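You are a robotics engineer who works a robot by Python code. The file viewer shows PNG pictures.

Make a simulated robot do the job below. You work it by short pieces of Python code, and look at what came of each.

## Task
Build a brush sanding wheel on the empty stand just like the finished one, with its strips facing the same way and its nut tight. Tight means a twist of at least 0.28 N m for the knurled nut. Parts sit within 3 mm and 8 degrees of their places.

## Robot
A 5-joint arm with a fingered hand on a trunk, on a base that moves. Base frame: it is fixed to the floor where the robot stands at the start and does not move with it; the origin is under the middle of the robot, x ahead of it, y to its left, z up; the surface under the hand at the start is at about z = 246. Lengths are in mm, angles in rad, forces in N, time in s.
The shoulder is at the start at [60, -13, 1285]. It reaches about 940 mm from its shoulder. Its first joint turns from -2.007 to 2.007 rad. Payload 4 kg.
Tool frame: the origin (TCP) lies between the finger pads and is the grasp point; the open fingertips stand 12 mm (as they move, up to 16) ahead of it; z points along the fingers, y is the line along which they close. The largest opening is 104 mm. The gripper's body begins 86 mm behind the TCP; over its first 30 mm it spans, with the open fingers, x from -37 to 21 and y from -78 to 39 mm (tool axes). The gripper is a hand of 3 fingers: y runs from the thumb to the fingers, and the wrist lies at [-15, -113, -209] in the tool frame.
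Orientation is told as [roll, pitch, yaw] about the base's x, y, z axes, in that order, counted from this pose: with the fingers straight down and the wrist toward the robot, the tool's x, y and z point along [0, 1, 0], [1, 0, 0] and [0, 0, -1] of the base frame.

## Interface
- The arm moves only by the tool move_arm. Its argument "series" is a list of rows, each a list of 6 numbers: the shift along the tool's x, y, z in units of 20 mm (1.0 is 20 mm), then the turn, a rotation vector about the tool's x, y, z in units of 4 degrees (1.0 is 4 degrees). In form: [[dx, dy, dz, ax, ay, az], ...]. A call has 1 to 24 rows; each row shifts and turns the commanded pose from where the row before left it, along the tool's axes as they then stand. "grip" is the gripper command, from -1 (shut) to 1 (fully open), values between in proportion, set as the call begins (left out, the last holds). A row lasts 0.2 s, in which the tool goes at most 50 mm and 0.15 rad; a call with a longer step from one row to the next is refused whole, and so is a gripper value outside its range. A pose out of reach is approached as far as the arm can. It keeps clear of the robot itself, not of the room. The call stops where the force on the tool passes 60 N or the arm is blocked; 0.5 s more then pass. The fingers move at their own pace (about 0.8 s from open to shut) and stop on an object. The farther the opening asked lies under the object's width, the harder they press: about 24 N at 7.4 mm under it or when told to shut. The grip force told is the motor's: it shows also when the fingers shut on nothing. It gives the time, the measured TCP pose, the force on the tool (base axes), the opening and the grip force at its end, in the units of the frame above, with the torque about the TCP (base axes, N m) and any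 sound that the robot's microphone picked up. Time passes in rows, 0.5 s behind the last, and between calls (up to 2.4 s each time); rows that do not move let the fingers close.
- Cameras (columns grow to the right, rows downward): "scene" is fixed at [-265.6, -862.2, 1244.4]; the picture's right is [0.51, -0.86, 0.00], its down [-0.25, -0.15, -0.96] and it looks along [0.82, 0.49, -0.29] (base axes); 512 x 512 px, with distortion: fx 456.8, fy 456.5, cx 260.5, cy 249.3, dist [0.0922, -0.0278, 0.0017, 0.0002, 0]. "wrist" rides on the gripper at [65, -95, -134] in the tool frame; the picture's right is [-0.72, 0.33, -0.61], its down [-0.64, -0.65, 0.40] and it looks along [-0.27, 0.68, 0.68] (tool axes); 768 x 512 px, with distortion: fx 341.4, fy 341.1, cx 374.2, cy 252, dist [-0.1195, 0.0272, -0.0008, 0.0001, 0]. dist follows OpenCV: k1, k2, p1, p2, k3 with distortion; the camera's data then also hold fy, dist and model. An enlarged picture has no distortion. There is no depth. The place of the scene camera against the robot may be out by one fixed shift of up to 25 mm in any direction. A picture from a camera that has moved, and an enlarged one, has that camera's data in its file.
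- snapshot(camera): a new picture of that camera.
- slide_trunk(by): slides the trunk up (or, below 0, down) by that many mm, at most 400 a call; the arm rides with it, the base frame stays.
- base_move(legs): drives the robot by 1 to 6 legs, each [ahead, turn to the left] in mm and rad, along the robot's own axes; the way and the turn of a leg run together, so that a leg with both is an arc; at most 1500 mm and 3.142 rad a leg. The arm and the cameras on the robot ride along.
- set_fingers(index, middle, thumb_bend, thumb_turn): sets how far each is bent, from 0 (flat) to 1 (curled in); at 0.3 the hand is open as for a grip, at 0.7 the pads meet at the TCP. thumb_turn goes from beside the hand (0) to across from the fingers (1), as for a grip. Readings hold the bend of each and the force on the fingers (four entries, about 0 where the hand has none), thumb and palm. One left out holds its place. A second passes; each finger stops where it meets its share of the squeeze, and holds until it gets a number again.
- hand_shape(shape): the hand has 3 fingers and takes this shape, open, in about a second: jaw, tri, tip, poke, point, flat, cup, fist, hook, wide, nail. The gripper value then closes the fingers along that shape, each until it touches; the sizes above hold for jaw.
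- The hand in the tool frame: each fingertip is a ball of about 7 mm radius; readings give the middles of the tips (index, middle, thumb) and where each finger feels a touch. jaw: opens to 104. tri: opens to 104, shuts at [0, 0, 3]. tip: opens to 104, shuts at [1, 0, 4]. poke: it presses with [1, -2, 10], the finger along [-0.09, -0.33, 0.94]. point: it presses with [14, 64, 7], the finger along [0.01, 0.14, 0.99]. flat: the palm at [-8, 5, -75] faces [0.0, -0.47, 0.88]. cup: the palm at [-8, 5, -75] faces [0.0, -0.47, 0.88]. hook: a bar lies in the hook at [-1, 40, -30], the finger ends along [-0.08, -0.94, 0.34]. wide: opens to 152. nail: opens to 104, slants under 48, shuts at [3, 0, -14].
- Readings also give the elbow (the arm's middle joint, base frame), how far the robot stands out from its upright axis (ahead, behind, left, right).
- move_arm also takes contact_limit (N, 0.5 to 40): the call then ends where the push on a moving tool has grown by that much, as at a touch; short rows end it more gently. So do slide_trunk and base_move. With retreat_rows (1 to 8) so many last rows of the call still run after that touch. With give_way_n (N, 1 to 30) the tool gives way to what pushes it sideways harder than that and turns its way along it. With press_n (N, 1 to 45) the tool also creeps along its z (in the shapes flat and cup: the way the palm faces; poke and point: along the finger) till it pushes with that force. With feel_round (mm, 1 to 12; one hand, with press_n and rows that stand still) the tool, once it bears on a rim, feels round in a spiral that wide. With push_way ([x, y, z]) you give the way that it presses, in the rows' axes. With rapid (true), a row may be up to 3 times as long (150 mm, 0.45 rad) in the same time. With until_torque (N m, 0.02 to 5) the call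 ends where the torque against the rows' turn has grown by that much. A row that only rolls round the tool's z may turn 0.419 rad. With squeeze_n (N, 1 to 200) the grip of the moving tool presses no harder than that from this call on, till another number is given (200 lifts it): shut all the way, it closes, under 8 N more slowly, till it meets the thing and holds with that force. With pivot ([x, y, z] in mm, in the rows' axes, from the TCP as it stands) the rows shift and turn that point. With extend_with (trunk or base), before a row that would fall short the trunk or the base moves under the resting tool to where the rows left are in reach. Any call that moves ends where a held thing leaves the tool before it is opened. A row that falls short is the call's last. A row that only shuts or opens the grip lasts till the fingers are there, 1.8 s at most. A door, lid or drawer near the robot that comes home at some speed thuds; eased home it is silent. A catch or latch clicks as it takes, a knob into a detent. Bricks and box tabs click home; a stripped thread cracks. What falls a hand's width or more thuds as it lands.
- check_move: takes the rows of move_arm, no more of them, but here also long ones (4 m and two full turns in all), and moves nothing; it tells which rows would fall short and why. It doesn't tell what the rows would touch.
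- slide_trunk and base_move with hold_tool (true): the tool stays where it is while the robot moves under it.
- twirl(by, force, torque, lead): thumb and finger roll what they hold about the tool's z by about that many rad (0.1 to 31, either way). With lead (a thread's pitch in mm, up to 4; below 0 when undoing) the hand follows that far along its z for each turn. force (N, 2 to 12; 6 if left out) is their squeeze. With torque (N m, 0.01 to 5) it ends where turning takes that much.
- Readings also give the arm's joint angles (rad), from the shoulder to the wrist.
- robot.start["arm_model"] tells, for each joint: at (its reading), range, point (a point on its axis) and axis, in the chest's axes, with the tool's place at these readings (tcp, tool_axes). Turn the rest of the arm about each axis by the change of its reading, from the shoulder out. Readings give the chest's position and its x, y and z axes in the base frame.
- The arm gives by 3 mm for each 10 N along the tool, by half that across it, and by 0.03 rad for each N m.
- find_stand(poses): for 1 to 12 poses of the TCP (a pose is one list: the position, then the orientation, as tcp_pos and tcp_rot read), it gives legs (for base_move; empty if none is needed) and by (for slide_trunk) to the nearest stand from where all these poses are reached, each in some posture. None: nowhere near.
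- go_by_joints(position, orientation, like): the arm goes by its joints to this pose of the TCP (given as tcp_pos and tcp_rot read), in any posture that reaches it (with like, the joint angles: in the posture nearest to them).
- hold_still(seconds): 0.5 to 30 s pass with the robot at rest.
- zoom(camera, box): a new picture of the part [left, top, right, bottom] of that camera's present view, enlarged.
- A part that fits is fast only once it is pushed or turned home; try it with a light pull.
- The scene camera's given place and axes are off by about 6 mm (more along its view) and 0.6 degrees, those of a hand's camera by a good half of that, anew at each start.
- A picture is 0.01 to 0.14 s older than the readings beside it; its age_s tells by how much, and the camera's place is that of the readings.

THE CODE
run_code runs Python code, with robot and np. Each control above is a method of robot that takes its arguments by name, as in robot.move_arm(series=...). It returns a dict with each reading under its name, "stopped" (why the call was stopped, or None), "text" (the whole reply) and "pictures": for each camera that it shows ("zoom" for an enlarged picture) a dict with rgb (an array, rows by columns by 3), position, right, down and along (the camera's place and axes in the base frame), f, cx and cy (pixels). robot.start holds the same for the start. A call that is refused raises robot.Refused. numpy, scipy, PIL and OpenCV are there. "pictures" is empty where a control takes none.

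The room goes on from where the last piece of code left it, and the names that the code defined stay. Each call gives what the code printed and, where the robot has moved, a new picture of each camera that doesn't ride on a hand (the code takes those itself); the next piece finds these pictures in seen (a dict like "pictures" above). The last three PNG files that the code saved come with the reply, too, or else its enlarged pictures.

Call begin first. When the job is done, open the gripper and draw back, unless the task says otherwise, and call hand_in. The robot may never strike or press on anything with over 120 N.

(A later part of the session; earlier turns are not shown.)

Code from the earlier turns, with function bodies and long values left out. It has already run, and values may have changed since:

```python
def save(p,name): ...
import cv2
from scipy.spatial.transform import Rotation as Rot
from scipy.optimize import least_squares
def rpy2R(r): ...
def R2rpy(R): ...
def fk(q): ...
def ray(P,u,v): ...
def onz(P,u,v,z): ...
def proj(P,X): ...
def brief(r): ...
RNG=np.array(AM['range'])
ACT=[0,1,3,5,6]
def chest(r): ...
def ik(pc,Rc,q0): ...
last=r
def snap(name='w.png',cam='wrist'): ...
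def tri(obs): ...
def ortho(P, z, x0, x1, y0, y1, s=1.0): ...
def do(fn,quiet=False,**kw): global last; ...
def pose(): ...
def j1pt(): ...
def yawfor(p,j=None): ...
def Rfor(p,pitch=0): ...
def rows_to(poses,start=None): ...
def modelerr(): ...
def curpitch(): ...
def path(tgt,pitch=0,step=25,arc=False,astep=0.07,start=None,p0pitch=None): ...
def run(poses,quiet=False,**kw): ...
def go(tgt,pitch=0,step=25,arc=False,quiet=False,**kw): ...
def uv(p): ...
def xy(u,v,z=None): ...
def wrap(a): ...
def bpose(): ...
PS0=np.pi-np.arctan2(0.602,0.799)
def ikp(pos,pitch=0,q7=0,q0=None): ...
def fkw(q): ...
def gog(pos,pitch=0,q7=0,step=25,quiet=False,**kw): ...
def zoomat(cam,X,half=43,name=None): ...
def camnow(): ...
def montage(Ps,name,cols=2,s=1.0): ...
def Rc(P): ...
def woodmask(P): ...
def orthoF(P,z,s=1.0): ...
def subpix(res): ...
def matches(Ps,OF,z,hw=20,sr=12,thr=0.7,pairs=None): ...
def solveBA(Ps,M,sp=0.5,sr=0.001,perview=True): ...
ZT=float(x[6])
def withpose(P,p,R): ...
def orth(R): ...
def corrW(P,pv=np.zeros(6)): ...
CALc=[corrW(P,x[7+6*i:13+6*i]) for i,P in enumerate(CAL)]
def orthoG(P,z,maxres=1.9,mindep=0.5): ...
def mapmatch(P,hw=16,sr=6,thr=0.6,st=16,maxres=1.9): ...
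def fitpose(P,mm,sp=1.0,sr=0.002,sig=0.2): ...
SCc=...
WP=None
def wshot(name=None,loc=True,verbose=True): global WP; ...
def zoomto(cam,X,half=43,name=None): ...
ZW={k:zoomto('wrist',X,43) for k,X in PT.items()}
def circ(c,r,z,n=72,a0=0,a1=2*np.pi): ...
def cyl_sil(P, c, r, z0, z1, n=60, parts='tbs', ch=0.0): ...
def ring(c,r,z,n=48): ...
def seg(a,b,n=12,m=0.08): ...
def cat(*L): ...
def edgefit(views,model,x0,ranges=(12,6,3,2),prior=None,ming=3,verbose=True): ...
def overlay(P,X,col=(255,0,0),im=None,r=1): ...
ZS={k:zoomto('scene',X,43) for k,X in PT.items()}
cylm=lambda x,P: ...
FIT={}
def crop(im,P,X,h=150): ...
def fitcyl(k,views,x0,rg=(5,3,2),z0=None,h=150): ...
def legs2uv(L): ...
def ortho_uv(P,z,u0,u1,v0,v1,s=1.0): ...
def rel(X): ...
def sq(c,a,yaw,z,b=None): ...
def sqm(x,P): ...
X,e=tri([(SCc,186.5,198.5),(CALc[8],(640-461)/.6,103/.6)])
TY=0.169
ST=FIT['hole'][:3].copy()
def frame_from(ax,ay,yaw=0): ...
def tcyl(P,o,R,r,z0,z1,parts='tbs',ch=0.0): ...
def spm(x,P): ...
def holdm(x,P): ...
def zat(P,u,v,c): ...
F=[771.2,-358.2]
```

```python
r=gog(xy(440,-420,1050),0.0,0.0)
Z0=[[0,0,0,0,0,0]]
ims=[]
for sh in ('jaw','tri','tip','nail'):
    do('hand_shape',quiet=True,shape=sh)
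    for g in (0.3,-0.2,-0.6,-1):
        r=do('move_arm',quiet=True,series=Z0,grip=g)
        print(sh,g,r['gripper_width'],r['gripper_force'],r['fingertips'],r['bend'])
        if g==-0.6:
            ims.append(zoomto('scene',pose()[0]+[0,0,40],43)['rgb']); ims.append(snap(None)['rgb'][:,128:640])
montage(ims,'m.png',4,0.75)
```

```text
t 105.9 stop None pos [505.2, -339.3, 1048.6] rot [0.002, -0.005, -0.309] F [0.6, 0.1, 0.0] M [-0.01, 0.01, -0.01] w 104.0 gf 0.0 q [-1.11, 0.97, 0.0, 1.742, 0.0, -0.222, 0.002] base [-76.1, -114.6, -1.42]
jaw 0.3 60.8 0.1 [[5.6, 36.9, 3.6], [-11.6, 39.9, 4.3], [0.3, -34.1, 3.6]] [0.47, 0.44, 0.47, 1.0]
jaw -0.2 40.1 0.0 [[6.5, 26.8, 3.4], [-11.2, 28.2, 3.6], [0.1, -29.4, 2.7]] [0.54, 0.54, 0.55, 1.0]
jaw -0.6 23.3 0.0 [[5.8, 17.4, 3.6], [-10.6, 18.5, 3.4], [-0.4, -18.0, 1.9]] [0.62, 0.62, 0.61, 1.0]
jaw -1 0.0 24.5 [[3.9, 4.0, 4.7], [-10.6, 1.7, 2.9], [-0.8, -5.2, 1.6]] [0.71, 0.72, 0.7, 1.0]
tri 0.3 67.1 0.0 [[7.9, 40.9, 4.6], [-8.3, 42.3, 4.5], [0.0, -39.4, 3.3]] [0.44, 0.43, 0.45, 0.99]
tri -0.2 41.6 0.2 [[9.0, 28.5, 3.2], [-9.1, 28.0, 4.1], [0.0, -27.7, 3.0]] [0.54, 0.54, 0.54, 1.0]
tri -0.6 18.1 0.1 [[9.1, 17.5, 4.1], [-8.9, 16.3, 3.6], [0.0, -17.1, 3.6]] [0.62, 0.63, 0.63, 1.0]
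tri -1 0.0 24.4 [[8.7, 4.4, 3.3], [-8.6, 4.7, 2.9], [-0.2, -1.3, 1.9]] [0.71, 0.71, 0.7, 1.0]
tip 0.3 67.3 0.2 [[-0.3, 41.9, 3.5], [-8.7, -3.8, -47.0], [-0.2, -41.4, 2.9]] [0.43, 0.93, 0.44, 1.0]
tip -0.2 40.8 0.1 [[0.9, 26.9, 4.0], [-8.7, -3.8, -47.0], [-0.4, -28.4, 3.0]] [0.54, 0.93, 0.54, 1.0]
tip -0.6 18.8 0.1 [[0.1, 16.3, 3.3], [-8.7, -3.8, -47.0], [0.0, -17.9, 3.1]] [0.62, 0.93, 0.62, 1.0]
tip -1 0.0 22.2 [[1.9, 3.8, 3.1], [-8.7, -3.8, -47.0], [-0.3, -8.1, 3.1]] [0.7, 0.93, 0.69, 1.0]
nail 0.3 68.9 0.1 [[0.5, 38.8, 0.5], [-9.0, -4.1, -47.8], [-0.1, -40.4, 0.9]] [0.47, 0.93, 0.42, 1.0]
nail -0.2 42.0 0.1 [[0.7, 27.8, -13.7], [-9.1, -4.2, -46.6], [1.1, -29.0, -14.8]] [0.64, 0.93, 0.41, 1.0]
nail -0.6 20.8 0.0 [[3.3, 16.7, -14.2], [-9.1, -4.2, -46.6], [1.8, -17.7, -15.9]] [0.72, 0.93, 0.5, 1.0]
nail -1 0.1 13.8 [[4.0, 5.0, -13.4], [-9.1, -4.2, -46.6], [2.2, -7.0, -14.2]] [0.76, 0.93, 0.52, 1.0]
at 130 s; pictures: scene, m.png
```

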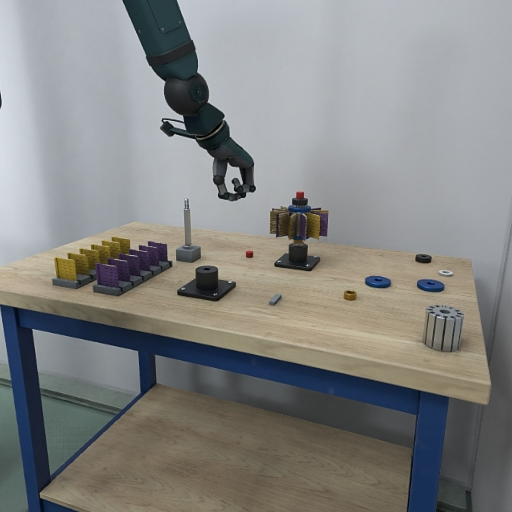

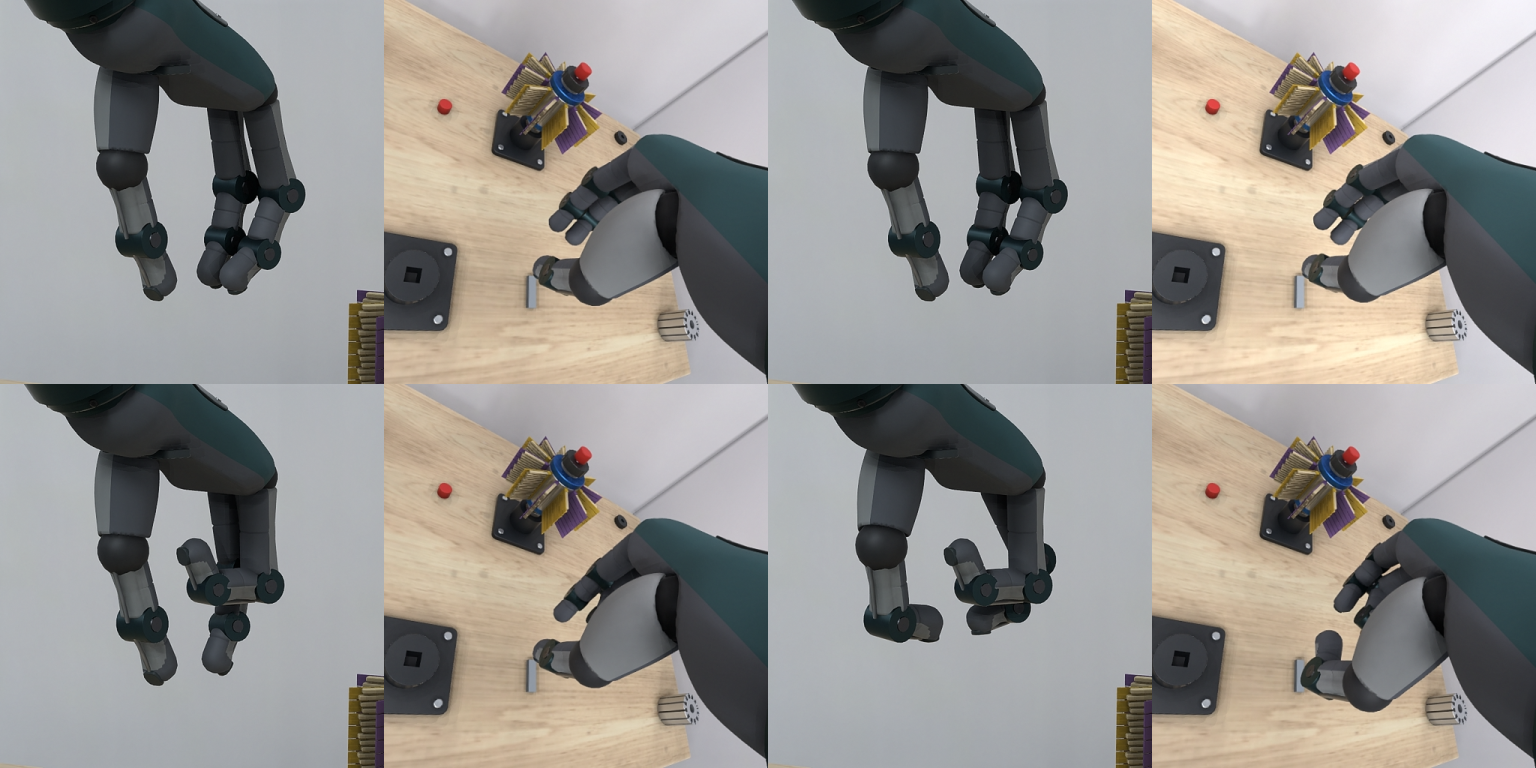

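```python
HP=np.mean([P['R'].T@(P['position']-P['tcp']) for P in CALc],0)
HR=Rot.from_matrix([P['R'].T@Rc(P) for P in CALc]).mean().as_matrix()
print(HP)
def tpose(P=None):
    P=WP if P is None else P
    R=Rc(P)@HR.T; return P['position']-R@HP,R
def look(name=None,wait=0.5,verbose=False):
    if wait: do('hold_still',quiet=True,seconds=wait)
    P=wshot(name,verbose=False); p,R=tpose()
    if verbose: print('true',p,R2rpy(R),'read',last['tcp_pos'],last['tcp_rot'],'n',P.get('fit',[0])[0])
    return p,R
def nudge(dp,drot=(0,0,0),quiet=True,n=1,**kw):
    # dp, drot in base axes; relative to the commanded pose
    R=pose()[1]
    row=[float(v) for v in np.r_[R.T@np.array(dp,float)/20,R.T@np.array(drot,float)/np.radians(4)]/n]
    return do('move_arm',quiet=quiet,series=[row]*n,**kw)
def servo(tgt,tol=0.25,it=5,Rt=None,verbose=True):
    tgt=np.array(tgt,float)
    for i in range(it+1):
        p,R=look(); Rd=Rfor(tgt) if Rt is None else Rt
        e=tgt-p; er=Rot.from_matrix(Rd@R.T).as_rotvec()
        if verbose: print('  err',e,er*1000,WP.get('fit',[0])[0])
        if (np.linalg.norm(e)<tol and np.linalg.norm(er[:2])<0.004) or i==it: break
        er[2]=wrap(yawfor(tgt)-yawfor(p))
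        nudge(e,er,n=int(np.ceil(max(np.linalg.norm(e)/10,np.linalg.norm(er)/0.05))))
    return p,R
do('hand_shape',quiet=True,shape='tri')
r=gog(xy(480,-300,1090),0.0,0.0,grip=0.0)
r=do('base_move',legs=[[-55,0]])
sp=FIT['spin']; SPxy=np.array([sp[0]+sp[2]*80,sp[1]+sp[3]*80])
yw=yawfor(SPxy); g=SPxy-1.5*np.array([np.cos(yw),np.sin(yw)])
r=go(np.r_[g,1085])
p,R=servo(np.r_[g,1040])
print(yw,uv(j1pt()))
zoomto('scene',np.r_[g,1020],43,'z1.png');save(WP,'w.png')
```

```text
[  64.664  -91.052 -138.932]
t 132.7 stop None pos [524.0, -215.4, 1092.4] rot [-0.002, -0.001, -0.094] F [0.3, 0.5, -0.1] M [-0.03, 0.01, 0.0] w 51.6 gf 0.0 q [-1.319, 0.86, 0.0, 1.798, 0.0, -0.162, -0.003] base [-76.1, -114.6, -1.422]
t 134.2 stop None pos [514.8, -160.2, 1090.3] rot [-0.002, -0.001, -0.096] F [0.1, 0.0, -0.8] M [0.0, 0.01, 0.01] w 51.7 gf 0.2 q [-1.319, 0.86, 0.0, 1.799, 0.0, -0.164, -0.003] base [-88.1, -57.0, -1.416]
t 135.9 stop None pos [642.3, -96.1, 1086.6] rot [0.0, 0.001, 0.01] F [0.7, 1.1, -0.9] M [-0.01, 0.02, -0.03] w 51.7 gf 0.0 q [-1.426, 1.138, 0.0, 1.196, 0.0, 0.164, 0.0] base [-88.1, -56.9, -1.416]
  err [ -0.362   0.546 -45.425] [ 1.115 -1.012 -0.662] 424
  err [-0.03   0.021  0.35 ] [ 0.676 -0.61  -0.811] 380
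  err [ 0.139 -0.911 -0.421] [ 0.054 -0.779 -1.407] 382
  err [ 0.169  0.444 -0.114] [ 0.924 -0.72  -0.606] 383
  err [-0.178  0.367  0.14 ] [ 0.886 -0.731 -0.676] 381
  err [-0.35  -0.617 -0.302] [ 0.286 -0.728 -1.117] 383
0.011310946868830964 [ -94.375 -103.103]
at 142 s; pictures: scene, z1.png, w.png
```

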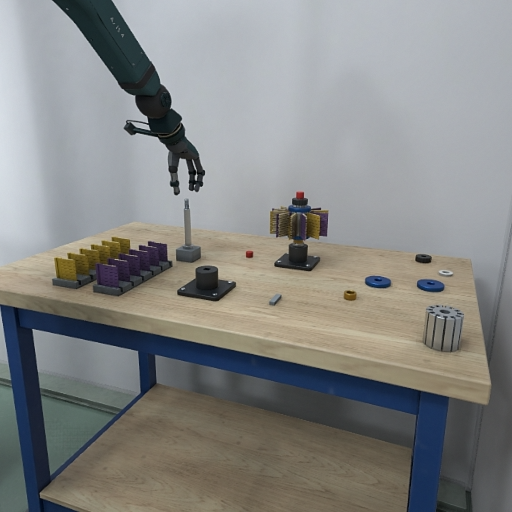

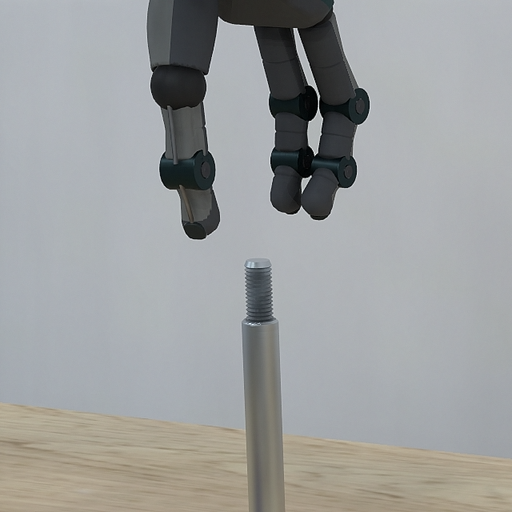

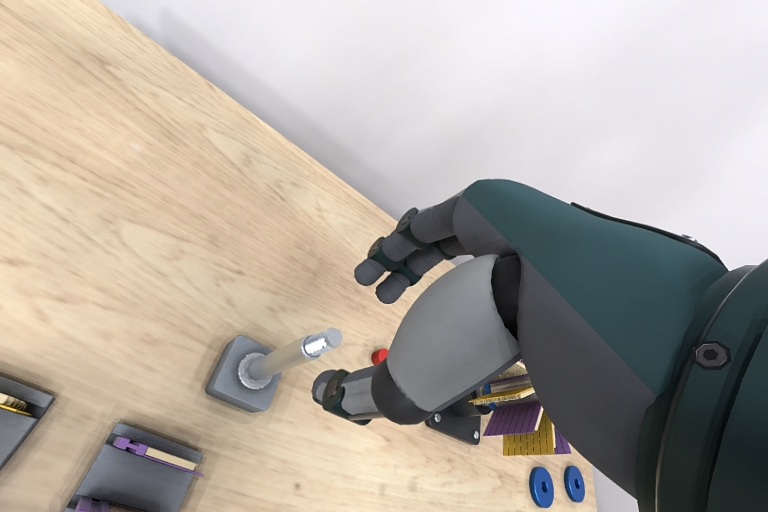

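```python
T=np.r_[g,1040]
for i in range(4):
    p,R=look(); print('hold',p-T,R2rpy(R)*1000,np.array(last['tcp_pos'])-T)
for i in range(4):
    nudge([0,0,0]); p,R=look(); print('zero',p-T,R2rpy(R)*1000,np.array(last['tcp_pos'])-T)
for d in ([0,.3,0],[0,.3,0],[0,.3,0],[0,-.3,0],[0,-.3,0],[0,-.3,0],[.3,0,0],[.3,0,0],[-.3,0,0],[-.3,0,0],[0,0,-3],[0,0,3]):
    nudge(d,[0,0,d[1]/720]); p,R=look(); print(d,p-T,R2rpy(R)*1000)
```

```text
hold [0.347 0.625 0.354] [-0.262  0.734 11.158] [-0.319  0.861  0.1  ]
hold [0.349 0.609 0.368] [-0.225  0.804 11.241] [-0.319  0.861  0.1  ]
hold [0.342 0.616 0.356] [-0.266  0.826 11.226] [-0.319  0.861  0.1  ]
hold [0.342 0.607 0.36 ] [-0.24   0.826 11.241] [-0.319  0.861  0.1  ]
zero [0.337 0.63  0.361] [-0.259  0.749 11.174] [-0.319  0.861  0.1  ]
zero [0.35  0.592 0.373] [-0.175  0.877 11.197] [-0.319  0.861  0.1  ]
zero [0.339 0.609 0.36 ] [-0.244  0.768 11.176] [-0.319  0.861  0.1  ]
zero [0.344 0.616 0.352] [-0.333  0.755 11.136] [-0.319  0.861  0.1  ]
[0, 0.3, 0] [0.348 0.611 0.382] [-0.24   0.79  11.227]
[0, 0.3, 0] [0.359 0.635 0.362] [-0.309  0.813 11.192]
[0, 0.3, 0] [ 0.536  1.552 -0.138] [ 0.287  0.808 11.579]
[0, -0.3, 0] [ 0.534  1.549 -0.116] [ 0.281  0.686 11.628]
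[0, -0.3, 0] [ 0.538  0.148 -0.355] [-0.39   0.899 11.107]
[0, -0.3, 0] [ 0.548  0.235 -0.347] [-0.599  0.853 11.006]
[0.3, 0, 0] [0.901 0.259 0.414] [-0.518  0.713 10.986]
[0.3, 0, 0] [0.867 0.266 0.379] [-0.528  0.735 10.998]
[-0.3, 0, 0] [0.865 0.286 0.375] [-0.573  0.744 11.009]
[-0.3, 0, 0] [0.87  0.275 0.373] [-0.538  0.702 11.008]
[0, 0, -3] [-0.122  0.652 -2.908] [-0.207  0.758 11.239]
[0, 0, 3] [ 0.178  0.697 -0.046] [-0.198  0.711 11.227]
at 158 s; pictures: scene
```

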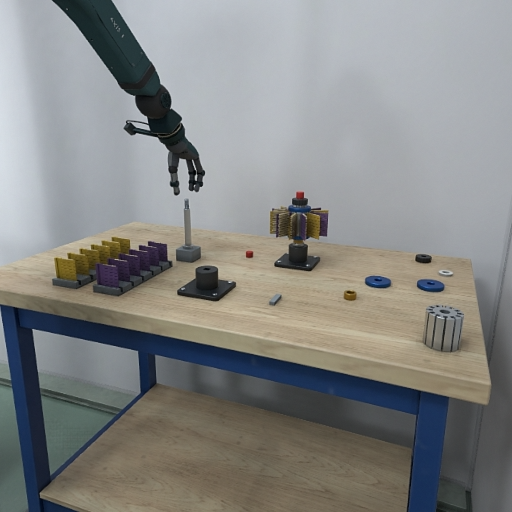

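```python
r=go(np.r_[g,ZT+112],step=12,contact_limit=6)
p,R=servo(np.r_[g,ZT+112],tol=0.5,it=3)
r=do('move_arm',series=Z0*2,grip=-0.55)
r=do('move_arm',series=Z0*4,grip=-1,squeeze_n=200); print(r['text'])
p,R=look('w.png',verbose=True); zoomto('scene',np.r_[g,ZT+90],43,'z1.png')
```

```text
t 161.7 stop None pos [644.0, -94.8, 964.8] rot [0.0, 0.001, 0.01] F [-0.5, -0.3, -0.1] M [0.02, 0.01, 0.02] w 51.7 gf 0.1 q [-1.428, 1.442, 0.0, 0.96, 0.0, 0.094, 0.0] base [-88.1, -57.0, -1.416]
  err [-2.326 -0.293  0.336] [ 0.522 -0.912 -0.944] 329
  err [-0.176  0.301  0.42 ] [ 0.816 -0.88  -0.648] 331
  err [-0.056 -0.732 -0.33 ] [-1.427  6.228  0.965] 330
  err [ 0.104  0.723 -0.004] [ 1.079 -1.578 -0.592] 333
t 167.0 stop None pos [641.5, -95.8, 964.7] rot [-0.001, 0.002, 0.011] F [-0.2, -1.0, -0.4] M [0.03, -0.02, -0.04] w 22.4 gf 0.1 q [-1.426, 1.433, 0.0, 0.979, 0.0, 0.086, 0.0] base [-88.1, -56.9, -1.416]
t 168.5 stop None pos [641.7, -96.1, 964.4] rot [-0.001, 0.002, 0.011] F [0.0, -0.8, -0.3] M [-0.04, -0.02, 0.03] w 8.0 gf 16.8 q [-1.426, 1.435, 0.0, 0.979, 0.0, 0.084, -0.002] base [-88.1, -57.0, -1.416]
time_s: 168.5
tcp_pos: [641.7, -96.1, 964.4]
tcp_rot: [-0.001, 0.002, 0.011]
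contact_force: [0.0, -0.8, -0.3]
mean force: [0.17, -0.06, 0.12]
moment: [-0.04, -0.02, 0.03]
gripper_width: 8.0
gripper_force: 16.8
shape: tri
bend: [0.68, 0.69, 0.66, 1.0]
finger forces: [12.3, 12.0, 0.1, 0.0, 14.7, 0.0]
fingertips: [[7.8, 10.1, 3.9], [-9.4, 9.3, 2.9], [0.4, -12.8, 2.9]]
touch: [[6.3, 7.7, 4.2], [-4.8, 6.7, 7.1], [-0.4, -6.9, 3.1]]
joint angles: [-1.426, 1.435, 0.0, 0.979, 0.0, 0.084, -0.002]
elbow: [262.3, -114.8, 1416.6]
joints allow a turn about the tool's z of: [0.0, 0.0]
trunk travel left (down, up): [-918.0, 72.0]
robot x, y, heading: [-88.1, -57.0, -1.416]
stands out: [286.0, 286.0, 763.0, 326.0]
chest position: [-84.6, -58.2, 1404.5]
chest axes: [[0.1535, -0.9882, 0.0], [0.9882, 0.1535, -0.0004], [0.0004, 0.0, 1.0]]
true [643.35  -96.412 964.533] [-0.002  0.     0.011] read [641.8, -96.3, 964.5] [-0.003, 0.001, 0.011] n 353
at 169 s; pictures: scene, w.png, z1.png
```

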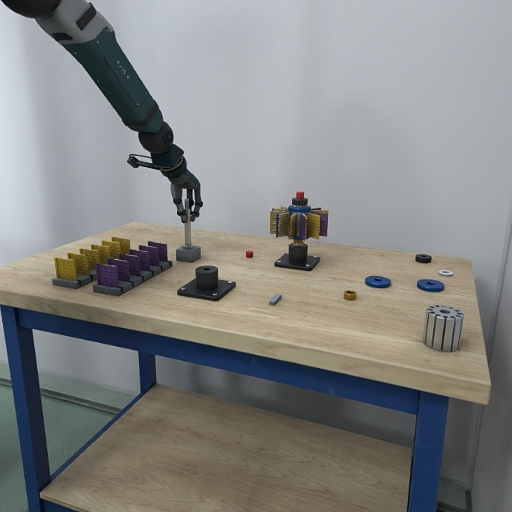

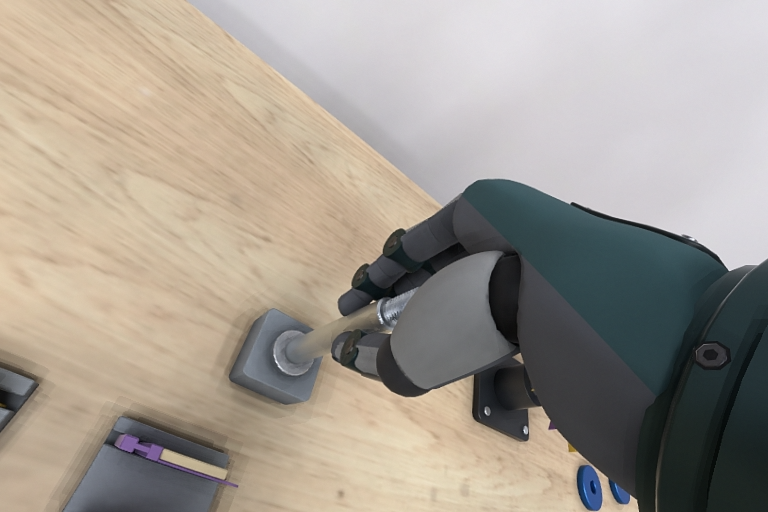

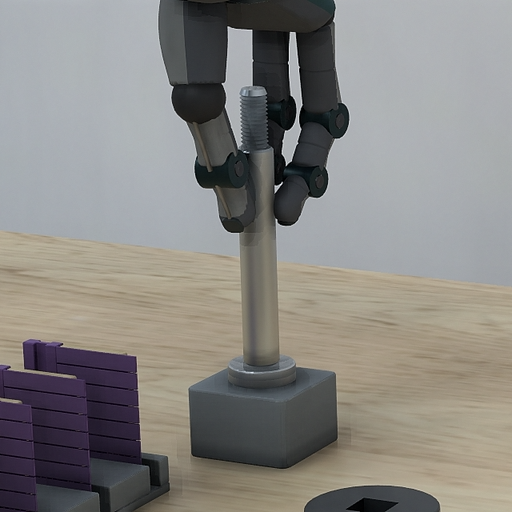

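```python
r=nudge([0,0,15],n=5,quiet=False,contact_limit=12)
r=nudge([0,0,35],n=7,quiet=False,contact_limit=12)
p,R=look('w.png',verbose=True); ZS1=zoomto('scene',p-[0,0,35],43,'z1.png'); ZW1=zoomto('wrist',p-[0,0,60],60,'z2.png')
print(last['text'])
```

```text
t 171.0 stop None pos [642.3, -96.5, 979.9] rot [-0.001, 0.001, 0.011] F [1.6, 0.1, -3.1] M [-0.08, -0.1, -0.01] w 5.8 gf 23.5 q [-1.426, 1.389, 0.0, 1.023, 0.0, 0.084, -0.002] base [-88.1, -57.0, -1.416]
t 173.2 stop None pos [640.8, -95.2, 1014.8] rot [-0.001, 0.002, 0.011] F [0.7, -0.3, -3.2] M [-0.01, -0.01, -0.02] w 5.6 gf 24.1 q [-1.428, 1.3, 0.0, 1.094, 0.0, 0.103, 0.0] base [-88.1, -57.0, -1.416]
true [ 643.212  -95.058 1014.514] [-0.001  0.002  0.011] read [640.8, -95.2, 1014.7] [-0.001, 0.002, 0.011] n 380
time_s: 173.7
tcp_pos: [640.8, -95.2, 1014.7]
tcp_rot: [-0.001, 0.002, 0.011]
contact_force: [-0.8, 0.1, -1.7]
mean force: [0.22, 0.1, -2.59]
moment: [0.0, 0.06, -0.04]
gripper_width: 5.6
gripper_force: 24.3
shape: tri
bend: [0.68, 0.68, 0.67, 1.0]
finger forces: [17.1, 17.2, 0.0, 0.1, 20.4, 0.0]
fingertips: [[8.3, 8.5, 3.9], [-9.8, 9.6, 3.2], [-1.1, -11.2, 1.5]]
touch: [[5.2, 5.5, 3.9], [-5.3, 7.3, 6.1], [-1.0, -6.1, 2.6]]
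joint angles: [-1.428, 1.3, 0.0, 1.094, 0.0, 0.103, 0.0]
elbow: [260.3, -114.6, 1459.2]
trunk travel left (down, up): [-918.0, 72.0]
robot x, y, heading: [-88.1, -57.0, -1.416]
stands out: [286.0, 286.0, 763.0, 326.0]
chest position: [-84.5, -58.2, 1404.5]
chest axes: [[0.1535, -0.9882, 0.0], [0.9882, 0.1535, -0.0005], [0.0005, 0.0001, 1.0]]
at 174 s; pictures: scene, w.png, z1.png, z2.png
```

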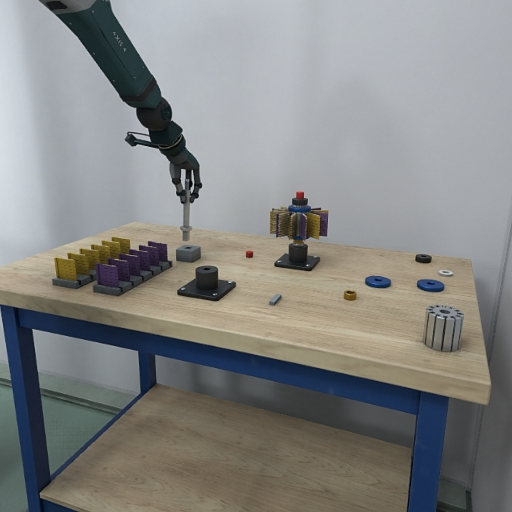

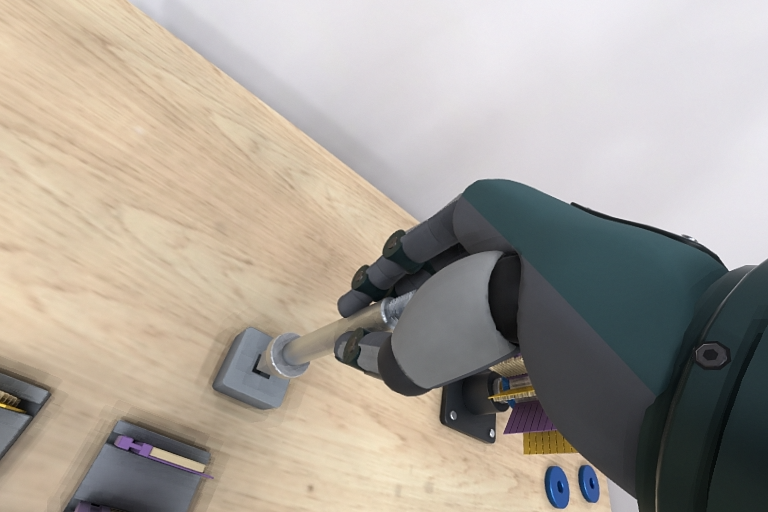

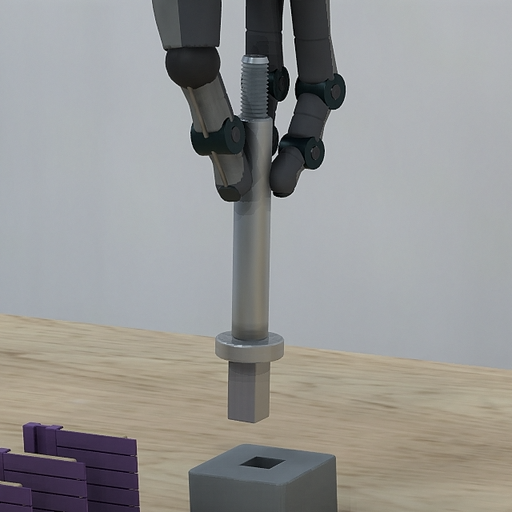

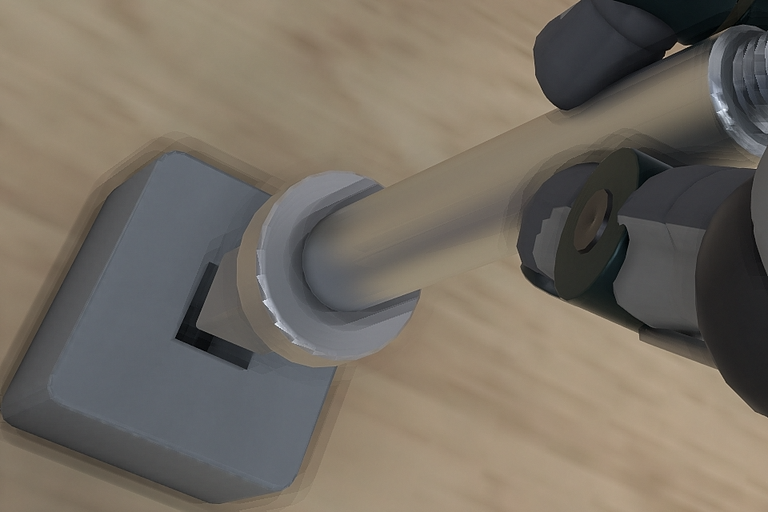

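```python
def peg_edges(P,o,R,a,L):
    C=[np.array([i*a/2,k*a/2,0]) for i,k in((1,1),(-1,1),(-1,-1),(1,-1))]
    d=R.T@(P['position']-o); N=[np.array([0,1,0]),np.array([-1,0,0]),np.array([0,-1,0]),np.array([1,0,0])]
    vis=[(n@d)>a/2 for n in N]; out=[]; dn=np.array([0,0,-L])
    wrist=P['position'][2]-o[2]>0.7*np.linalg.norm(d)
    for i in range(4):
        if vis[i]: out.append(seg(o+R@(C[i]+dn),o+R@(C[(i+1)%4]+dn),m=0.1 if not wrist else 0.2))
        if (vis[i] or vis[i-1]) and not wrist: out.append(seg(o+R@(C[i]+dn),o+R@(C[i]+dn*0.25)))
    return cat(*out)
def spm2(x,P):
    o=x[:3];R=frame_from(x[3],x[4],x[5]); wrist=P['rgb'].shape[1]>600
    L=[tcyl(P,o,R,7.95,10,50 if wrist else 65,'s'),tcyl(P,o,R,7.95,15,45 if wrist else 60,'s'),tcyl(P,o,R,x[7],0,6,'bs'),peg_edges(P,o,R,x[8],x[6])]
    if not wrist: L.append(tcyl(P,o,R,5.0,0,132,'t'))
    return cat(*L)
X,e=tri([(ZS1,249.5,349),(ZW1,333,272)]);print(X,e)
xs_=edgefit([ZS1,ZW1],spm2,[X[0],X[1],X[2]-2,-0.02,-0.02,TY,27,15,14],ranges=(14,8,4,2),ming=1.5)
montage([overlay(Z,spm2(xs_,Z)[0]) for Z in (ZW1,ZS1)],'m.png')
```

```text
[641.232 -93.546 937.677] [0.3, 0.3]
Traceback (most recent call last):
  File "code35", line 17, in <module>
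    xs_=edgefit([ZS1,ZW1],spm2,[X[0],X[1],X[2]-2,-0.02,-0.02,TY,27,15,14],ranges=(14,8,4,2),ming=1.5)
  File "code20", line 43, in edgefit
    s=least_squares(f,x,loss='cauchy',f_scale=max(0.6,rg/4)); x=s.x
  File "code20", line 41, in f
    e=np.concatenate([(((proj(P,model(x,P)[0])-q)*nn).sum(1))*ok for P,(q,nn,ok) in zip(views,T)])
                         ~~~~~~~~~~~~~~~~~~~~~^~
ValueError: operands could not be broadcast together with shapes (156,2) (180,2)
at 174 s; pictures: none, as the robot has not moved
```

```python
def peg_edges(P,o,R,a,L):
    C=[np.array([i*a/2,k*a/2,0]) for i,k in((1,1),(-1,1),(-1,-1),(1,-1))]; dn=np.array([0,0,-L])
    if P['rgb'].shape[1]>600:
        return cat(seg(o+R@(C[1]+dn),o+R@(C[1]*.6+C[0]*.4+dn),8),seg(o+R@(C[1]+dn),o+R@(C[1]*.6+C[2]*.4+dn),8))
    return cat(*[seg(o+R@(C[i]+dn),o+R@(C[i]+dn*0.25)) for i in(1,2,3)],seg(o+R@(C[1]+dn),o+R@(C[2]+dn)),seg(o+R@(C[2]+dn),o+R@(C[3]+dn),6))
xs_=edgefit([ZS1,ZW1],spm2,[X[0],X[1],X[2]-2,0.02,-0.02,TY,27,15,14],ranges=(14,8,4,2),ming=1.5)
montage([overlay(Z,spm2(xs_,Z)[0]) for Z in (ZW1,ZS1)],'m.png')
```

```text
fit [641.46  -92.691 935.06    0.034  -0.041   0.192  29.073  14.753  13.449] n 265 med px 0.23
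at 174 s; pictures: m.png
```

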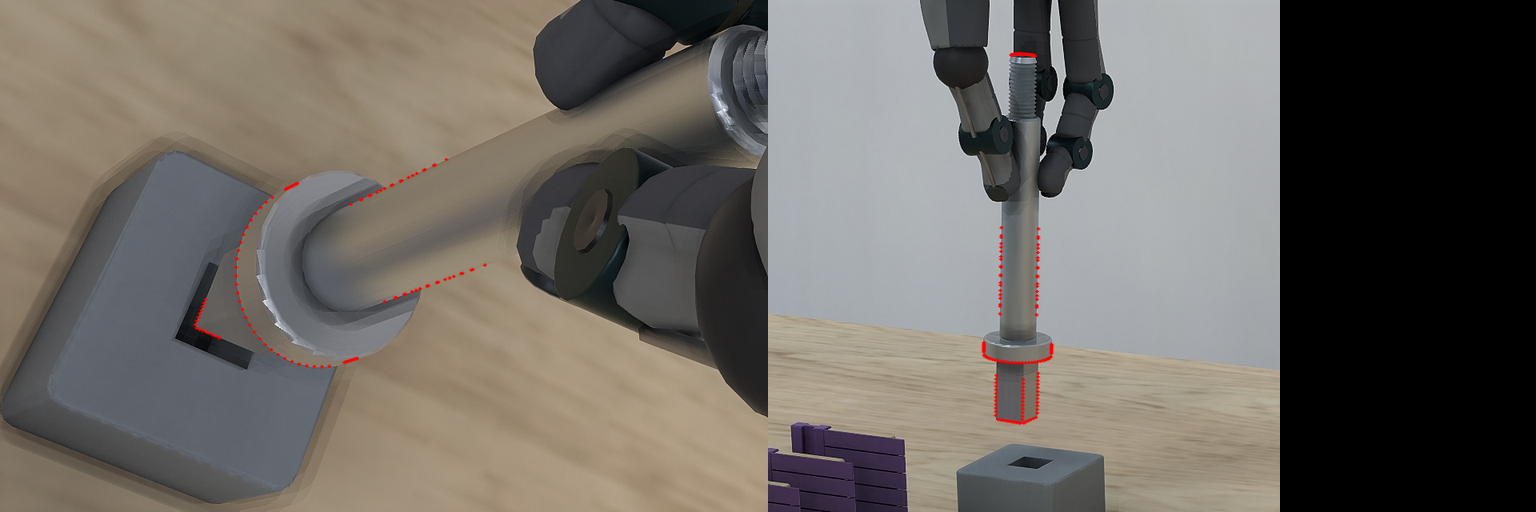

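```python
def inhand(o,Ro):
    p,R=tpose(); return R.T@(np.array(o)-p),R.T@Ro
def objgoal(H,pos,shift=0.0,Rw=None):
    # H=(offset,rot) of the object in the tool frame; wanted: origin at pos, its z upright
    c,A=chest(last); c=c+A[:,0]*shift; q0=np.array(last['joint angles'])
    def f(x):
        q=np.zeros(7);q[ACT]=x; p,R,_=fk(q); p=c+A@p;R=A@R
        return np.r_[p+R@H[0]-pos,200*((R@H[1])[:2,2]-(0 if Rw is None else np.array(Rw)))]
    x0=q0[ACT].copy(); x0[2]=max(x0[2],0.6)
    s=least_squares(f,np.clip(x0,RNG[ACT,0]+1e-3,RNG[ACT,1]-1e-3),bounds=(RNG[ACT,0]+[0,0,.2,0,0],RNG[ACT,1])); q=np.zeros(7);q[ACT]=s.x
    p,R,_=fk(q); p=c+A@p;R=A@R; Ro=R@H[1]
    return p,R,np.arctan2(Ro[1,0],Ro[0,0]),q,np.linalg.norm(s.fun)
def goq(p1,q1,**kw):
    return gog(p1,q1[1]+q1[3]+q1[5]-PS0,q1[6],**kw)
H=inhand(xs_[:3],frame_from(*xs_[3:6])); print(H[0])
from scipy.optimize import brentq
tg=np.r_[ST[:2],ST[2]+29]
sh=brentq(lambda s:objgoal(H,tg,s)[2]-TY,0,300); print(sh,objgoal(H,tg,sh),uv(bpose())-[0,sh])
r=nudge([0,0,45],n=4)
r=gog(xy(520,-200,1062),0,0,step=15)
```

```text
[ 2.442 -1.602 79.455]
133.59307264112178 (array([ 491.54 , -272.793, 1011.337]), array([[ 0.013,  1.   ,  0.032],
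       [ 0.999, -0.012, -0.043],
       [-0.042,  0.032, -0.999]]), np.float64(0.16899999999999998), array([-1.351,  1.01 ,  0.   ,  1.894,  0.   , -0.442, -0.067]), np.float64(4.2221911090529583e-13)) [ -96.432 -174.963]
t 176.8 stop None pos [545.1, -110.7, 1061.4] rot [-0.004, 0.0, -0.009] F [-0.1, -0.2, -1.9] M [-0.02, 0.04, 0.01] w 5.6 gf 23.9 q [-1.405, 0.981, 0.0, 1.655, 0.0, -0.141, -0.005] base [-88.1, -56.9, -1.416]
at 177 s; pictures: scene
```

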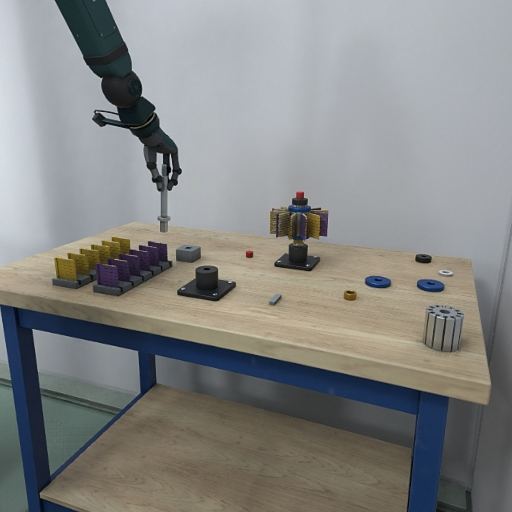

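```python
r=do('base_move',legs=[[float(sh),0]])
p1,R1,yw,q1,e=objgoal(H,tg+[0,0,25]); print(yw,e)
goq(p1,q1,step=15)
p1,R1,yw,q1,e=objgoal(H,tg+[0,0,6])
goq(p1,q1,step=8)
def meas_spin(show=True):
    global H
    p,R=look(); o=p+R@H[0]; Ro=R@H[1]
    Zs=zoomto('scene',o+[0,0,45],43); Zw=zoomto('wrist',o,60)
    x=edgefit([Zs,Zw],spm2,[*o,Ro[0,2],Ro[1,2],np.arctan2(Ro[1,0],Ro[0,0]),29,14.75,13.45],ranges=(6,4,2),ming=1.5,prior=[99,99,99,9,9,9,.3,.1,.1])
    H=inhand(x[:3],frame_from(*x[3:6])); tip=x[:3]-29*frame_from(*x[3:6])[:,2]
    print('H',H[0],'tip-hole',tip-ST,'tilt',x[3:5],'yaw',x[5]-TY)
    if show: montage([overlay(Z,spm2(x,Z)[0]) for Z in (Zw,Zs)],'m.png')
    return x,tip
x,tip=meas_spin()
```

```text
t 178.6 stop None pos [566.8, -240.2, 1061.4] rot [0.001, 0.002, -0.015] F [0.2, 0.9, -2.0] M [-0.01, -0.01, -0.01] w 5.6 gf 24.3 q [-1.403, 0.981, 0.0, 1.649, 0.0, -0.133, 0.005] base [-66.4, -189.4, -1.418]
0.16553571370101 4.958996060980268e-13
t 180.3 stop None pos [490.0, -273.6, 1037.0] rot [-0.04, -0.028, -0.019] F [0.3, -0.1, -2.6] M [-0.01, 0.0, -0.01] w 5.2 gf 23.6 q [-1.347, 0.941, 0.0, 1.927, 0.0, -0.401, -0.065] base [-66.4, -189.3, -1.418]
t 181.4 stop None pos [491.9, -273.8, 1016.5] rot [-0.047, -0.03, -0.006] F [-0.2, -1.7, -1.9] M [0.0, 0.01, -0.04] w 5.2 gf 24.1 q [-1.349, 0.997, 0.0, 1.897, 0.0, -0.433, -0.075] base [-66.4, -189.3, -1.418]
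fit [ 492.388 -273.273  935.858   -0.012   -0.011    0.315   28.686   13.206   10.622] n 149 med px 0.67
H [ 3.881 -2.65  80.397] tip-hole [0.236 0.773 4.018] tilt [-0.012 -0.011] yaw 0.14624026595360803
at 182 s; pictures: scene, m.png
```

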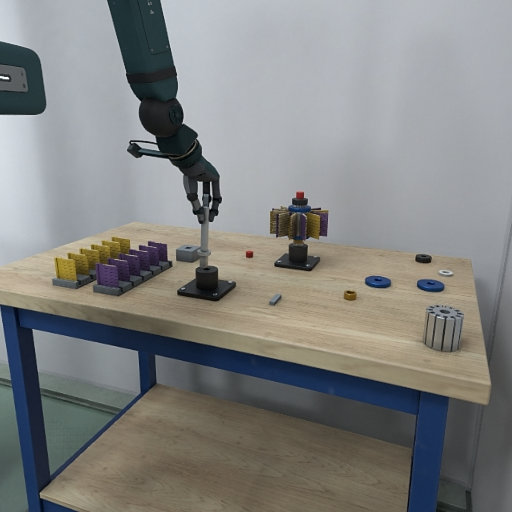

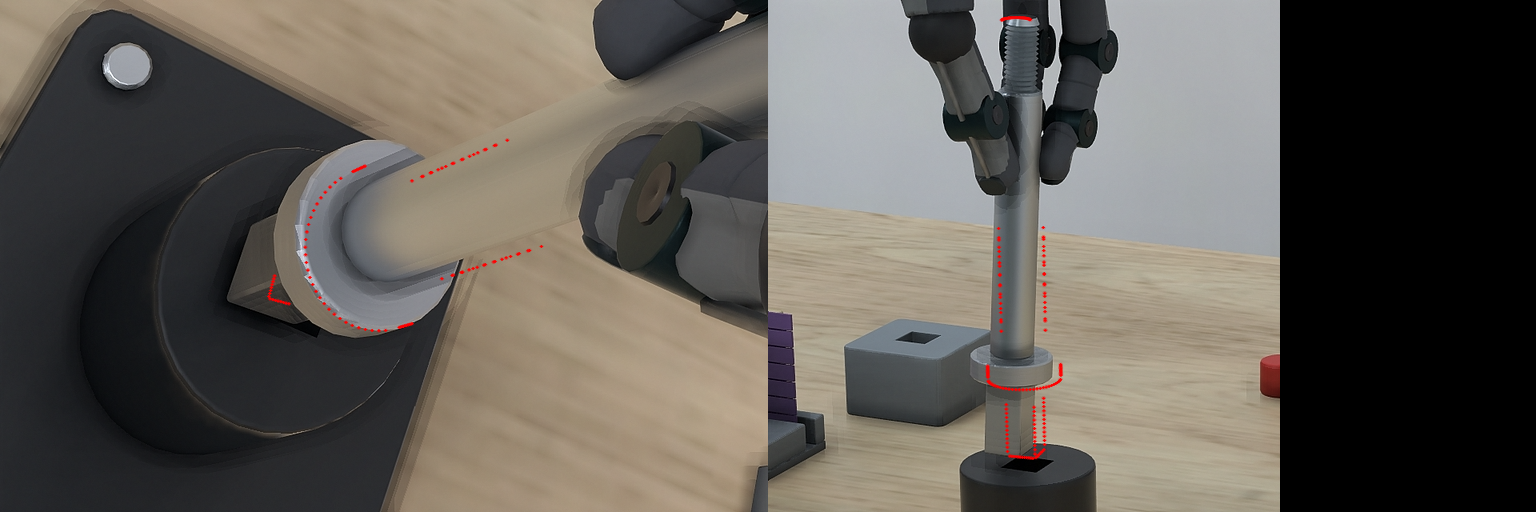

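```python
p,R=look(); Zs=zoomto('scene',np.r_[ST[:2],982],43); Zw=zoomto('wrist',np.r_[ST[:2],936],60)
def spm3(x,P): return spm2(np.r_[x,29,14.75,13.45],P)
best=None
def gradscore(views,model,x):
    s=0
    for P in views:
        if 'G' not in P:
            im=cv2.GaussianBlur(np.asarray(P['rgb']).astype(np.float32),(0,0),1.5)
            P['G']=np.stack([np.gradient(im,axis=1),np.gradient(im,axis=0)],-1)
        X,t=model(x,P); q=proj(P,X); tt=proj(P,X+0.01*t)-q; tt/=np.linalg.norm(tt,axis=1)[:,None]; nn=np.stack([-tt[:,1],tt[:,0]],1)
        i=np.clip(np.round(q[:,1]).astype(int),0,P['G'].shape[0]-1);k=np.clip(np.round(q[:,0]).astype(int),0,P['G'].shape[1]-1)
        s+=np.minimum(np.linalg.norm((P['G'][i,k]*nn[:,None,:]).sum(-1),axis=1),8).mean()
    return s
def multifit(views,model,x0,sd,n=1500,top=6,ranges=(8,4,2),prior=None,ming=1.5,seed=0):
    rg=np.random.default_rng(seed); C=[np.array(x0,float)]+[np.array(x0)+np.array(sd)*rg.standard_normal(len(x0)) for _ in range(n)]
    sc=np.array([gradscore(views,model,c) for c in C]); res=[]
    for i in list(np.argsort(-sc)[:top])+[0]:
        x=edgefit(views,model,C[i],ranges=ranges,ming=ming,prior=prior,verbose=False); res.append((gradscore(views,model,x),x))
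    res.sort(key=lambda t:-t[0]); x=edgefit(views,model,res[0][1],ranges=(2,2),ming=ming,prior=prior)
    return x
x=multifit([Zs,Zw],spm3,[492,-270,936.5,0,-0.04,TY],[1.5,1.5,.7,.015,.015,.03])
H=inhand(x[:3],frame_from(*x[3:6])); tip=x[:3]-29*frame_from(*x[3:6])[:,2]
print('H',H[0],H[1][:,2],'tip-hole',tip-ST,'tilt',x[3:5],'yaw',x[5]-TY)
montage([overlay(Z,spm3(x,Z)[0]) for Z in (Zw,Zs)],'m.png'); print(last['text'])
```

```text
fit [ 490.4   -273.579  936.669    0.003   -0.013   -0.087] n 213 med px 0.27
H [ 3.413 -4.643 79.57 ] [-0.06   0.036 -0.998] tip-hole [-2.176  0.522  4.827] tilt [ 0.003 -0.013] yaw -0.2557682892075555
time_s: 182.4
tcp_pos: [491.8, -273.7, 1016.7]
tcp_rot: [-0.047, -0.03, -0.006]
contact_force: [-1.1, 0.1, -3.0]
mean force: [0.15, -0.14, -2.16]
moment: [-0.01, 0.0, 0.01]
gripper_width: 5.4
gripper_force: 23.7
shape: tri
bend: [0.66, 0.72, 0.66, 1.0]
finger forces: [13.7, 7.0, 0.1, 0.0, 13.6, 0.0]
fingertips: [[10.8, 8.6, 4.9], [-11.0, 3.6, 0.7], [3.4, -9.8, 2.1]]
touch: [[7.4, 6.8, 3.9], [-6.9, 4.4, -0.4], [2.0, -4.6, 2.0]]
joint angles: [-1.349, 0.997, 0.0, 1.897, 0.0, -0.433, -0.075]
elbow: [248.5, -269.3, 1556.6]
trunk travel left (down, up): [-918.0, 72.0]
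robot x, y, heading: [-66.4, -189.3, -1.418]
stands out: [286.0, 286.0, 583.0, 326.0]
chest position: [-65.3, -190.3, 1404.6]
chest axes: [[0.1537, -0.9881, 0.0], [0.9881, 0.1537, -0.0004], [0.0004, 0.0, 1.0]]
at 182 s; pictures: scene, m.png
```

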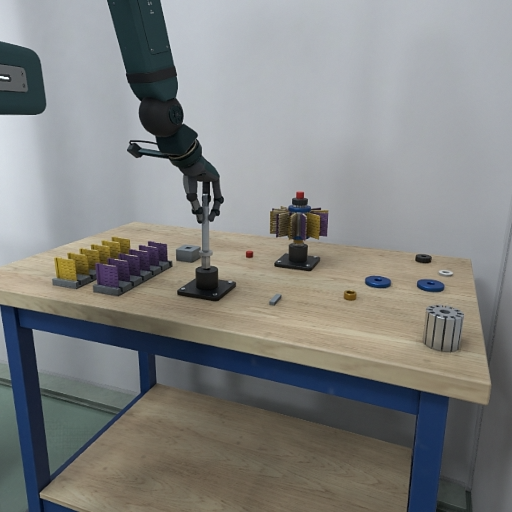

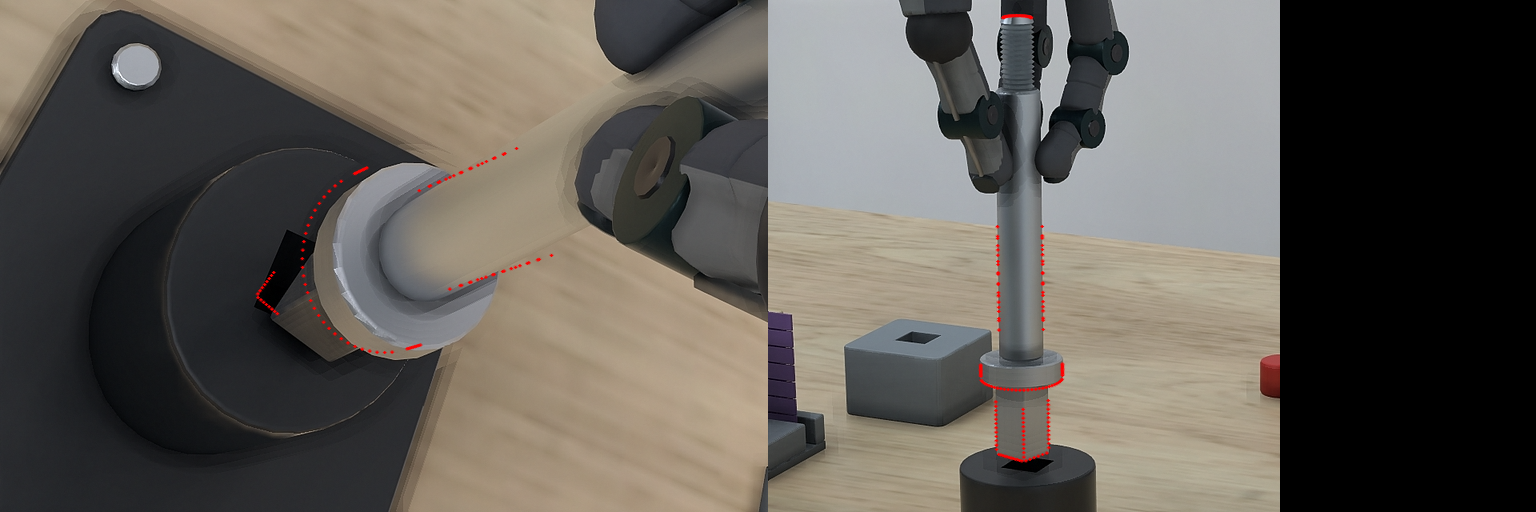

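```python
r=do('move_arm',series=Z0*2,squeeze_n=10); print(r['fingertips'],r['finger forces'])
def meas_spin(sd=(2,2,.7,.025,.025,.15),show=True):
    global H
    p,R=look(wait=0); o=p+R@H[0]; Ro=R@H[1]
    Zs=zoomto('scene',o+[0,0,45],43); Zw=zoomto('wrist',o,60)
    x=multifit([Zs,Zw],spm3,[*o,Ro[0,2],Ro[1,2],np.arctan2(Ro[1,0],Ro[0,0])],sd)
    H=inhand(x[:3],frame_from(*x[3:6])); tip=x[:3]-29*frame_from(*x[3:6])[:,2]
    print('H',H[0],'tip-hole',tip-ST,'tilt',x[3:5],'yaw',x[5]-TY)
    if show: montage([overlay(Z,spm3(x,Z)[0]) for Z in (Zw,Zs)],'m.png')
    return x,tip
H=inhand([487.5,-275.5,936.6],frame_from(0.04,0.02,-0.09))
x,tip=meas_spin()
r=do('hold_still',seconds=1); print(r['fingertips'],r['finger forces'])
```

```text
t 183.4 stop None pos [492.0, -273.2, 1016.5] rot [-0.046, -0.036, -0.007] F [-0.5, 0.2, -2.3] M [-0.01, 0.05, 0.01] w 1.6 gf 10.5 q [-1.351, 0.998, 0.0, 1.899, 0.0, -0.438, -0.072] base [-66.4, -189.3, -1.418]
[[10.1, 3.7, 2.3], [-10.6, 7.2, 4.0], [2.8, 0.9, -0.9]] [21.4, 21.7, 0.1, 0.1, 3.1, 0.1]
fit [ 492.819 -276.996  934.292    0.04    -0.004    0.161] n 119 med px 0.43
H [-0.44  -2.516 82.171] tip-hole [-0.815 -3.146  2.471] tilt [ 0.04  -0.004] yaw -0.008321114971956645
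t 184.4 stop None pos [492.4, -273.4, 1016.4] rot [-0.046, -0.036, -0.007] F [0.2, 0.1, -2.7] M [-0.03, 0.05, 0.02] w 1.5 gf 9.8 q [-1.349, 0.998, 0.0, 1.897, 0.0, -0.436, -0.072] base [-66.4, -189.3, -1.418]
[[10.1, 3.6, 3.9], [-10.6, 7.2, 4.0], [1.8, -0.1, -0.8]] [22.7, 22.4, 0.0, 0.0, 2.4, 0.1]
at 184 s; pictures: scene, m.png
```

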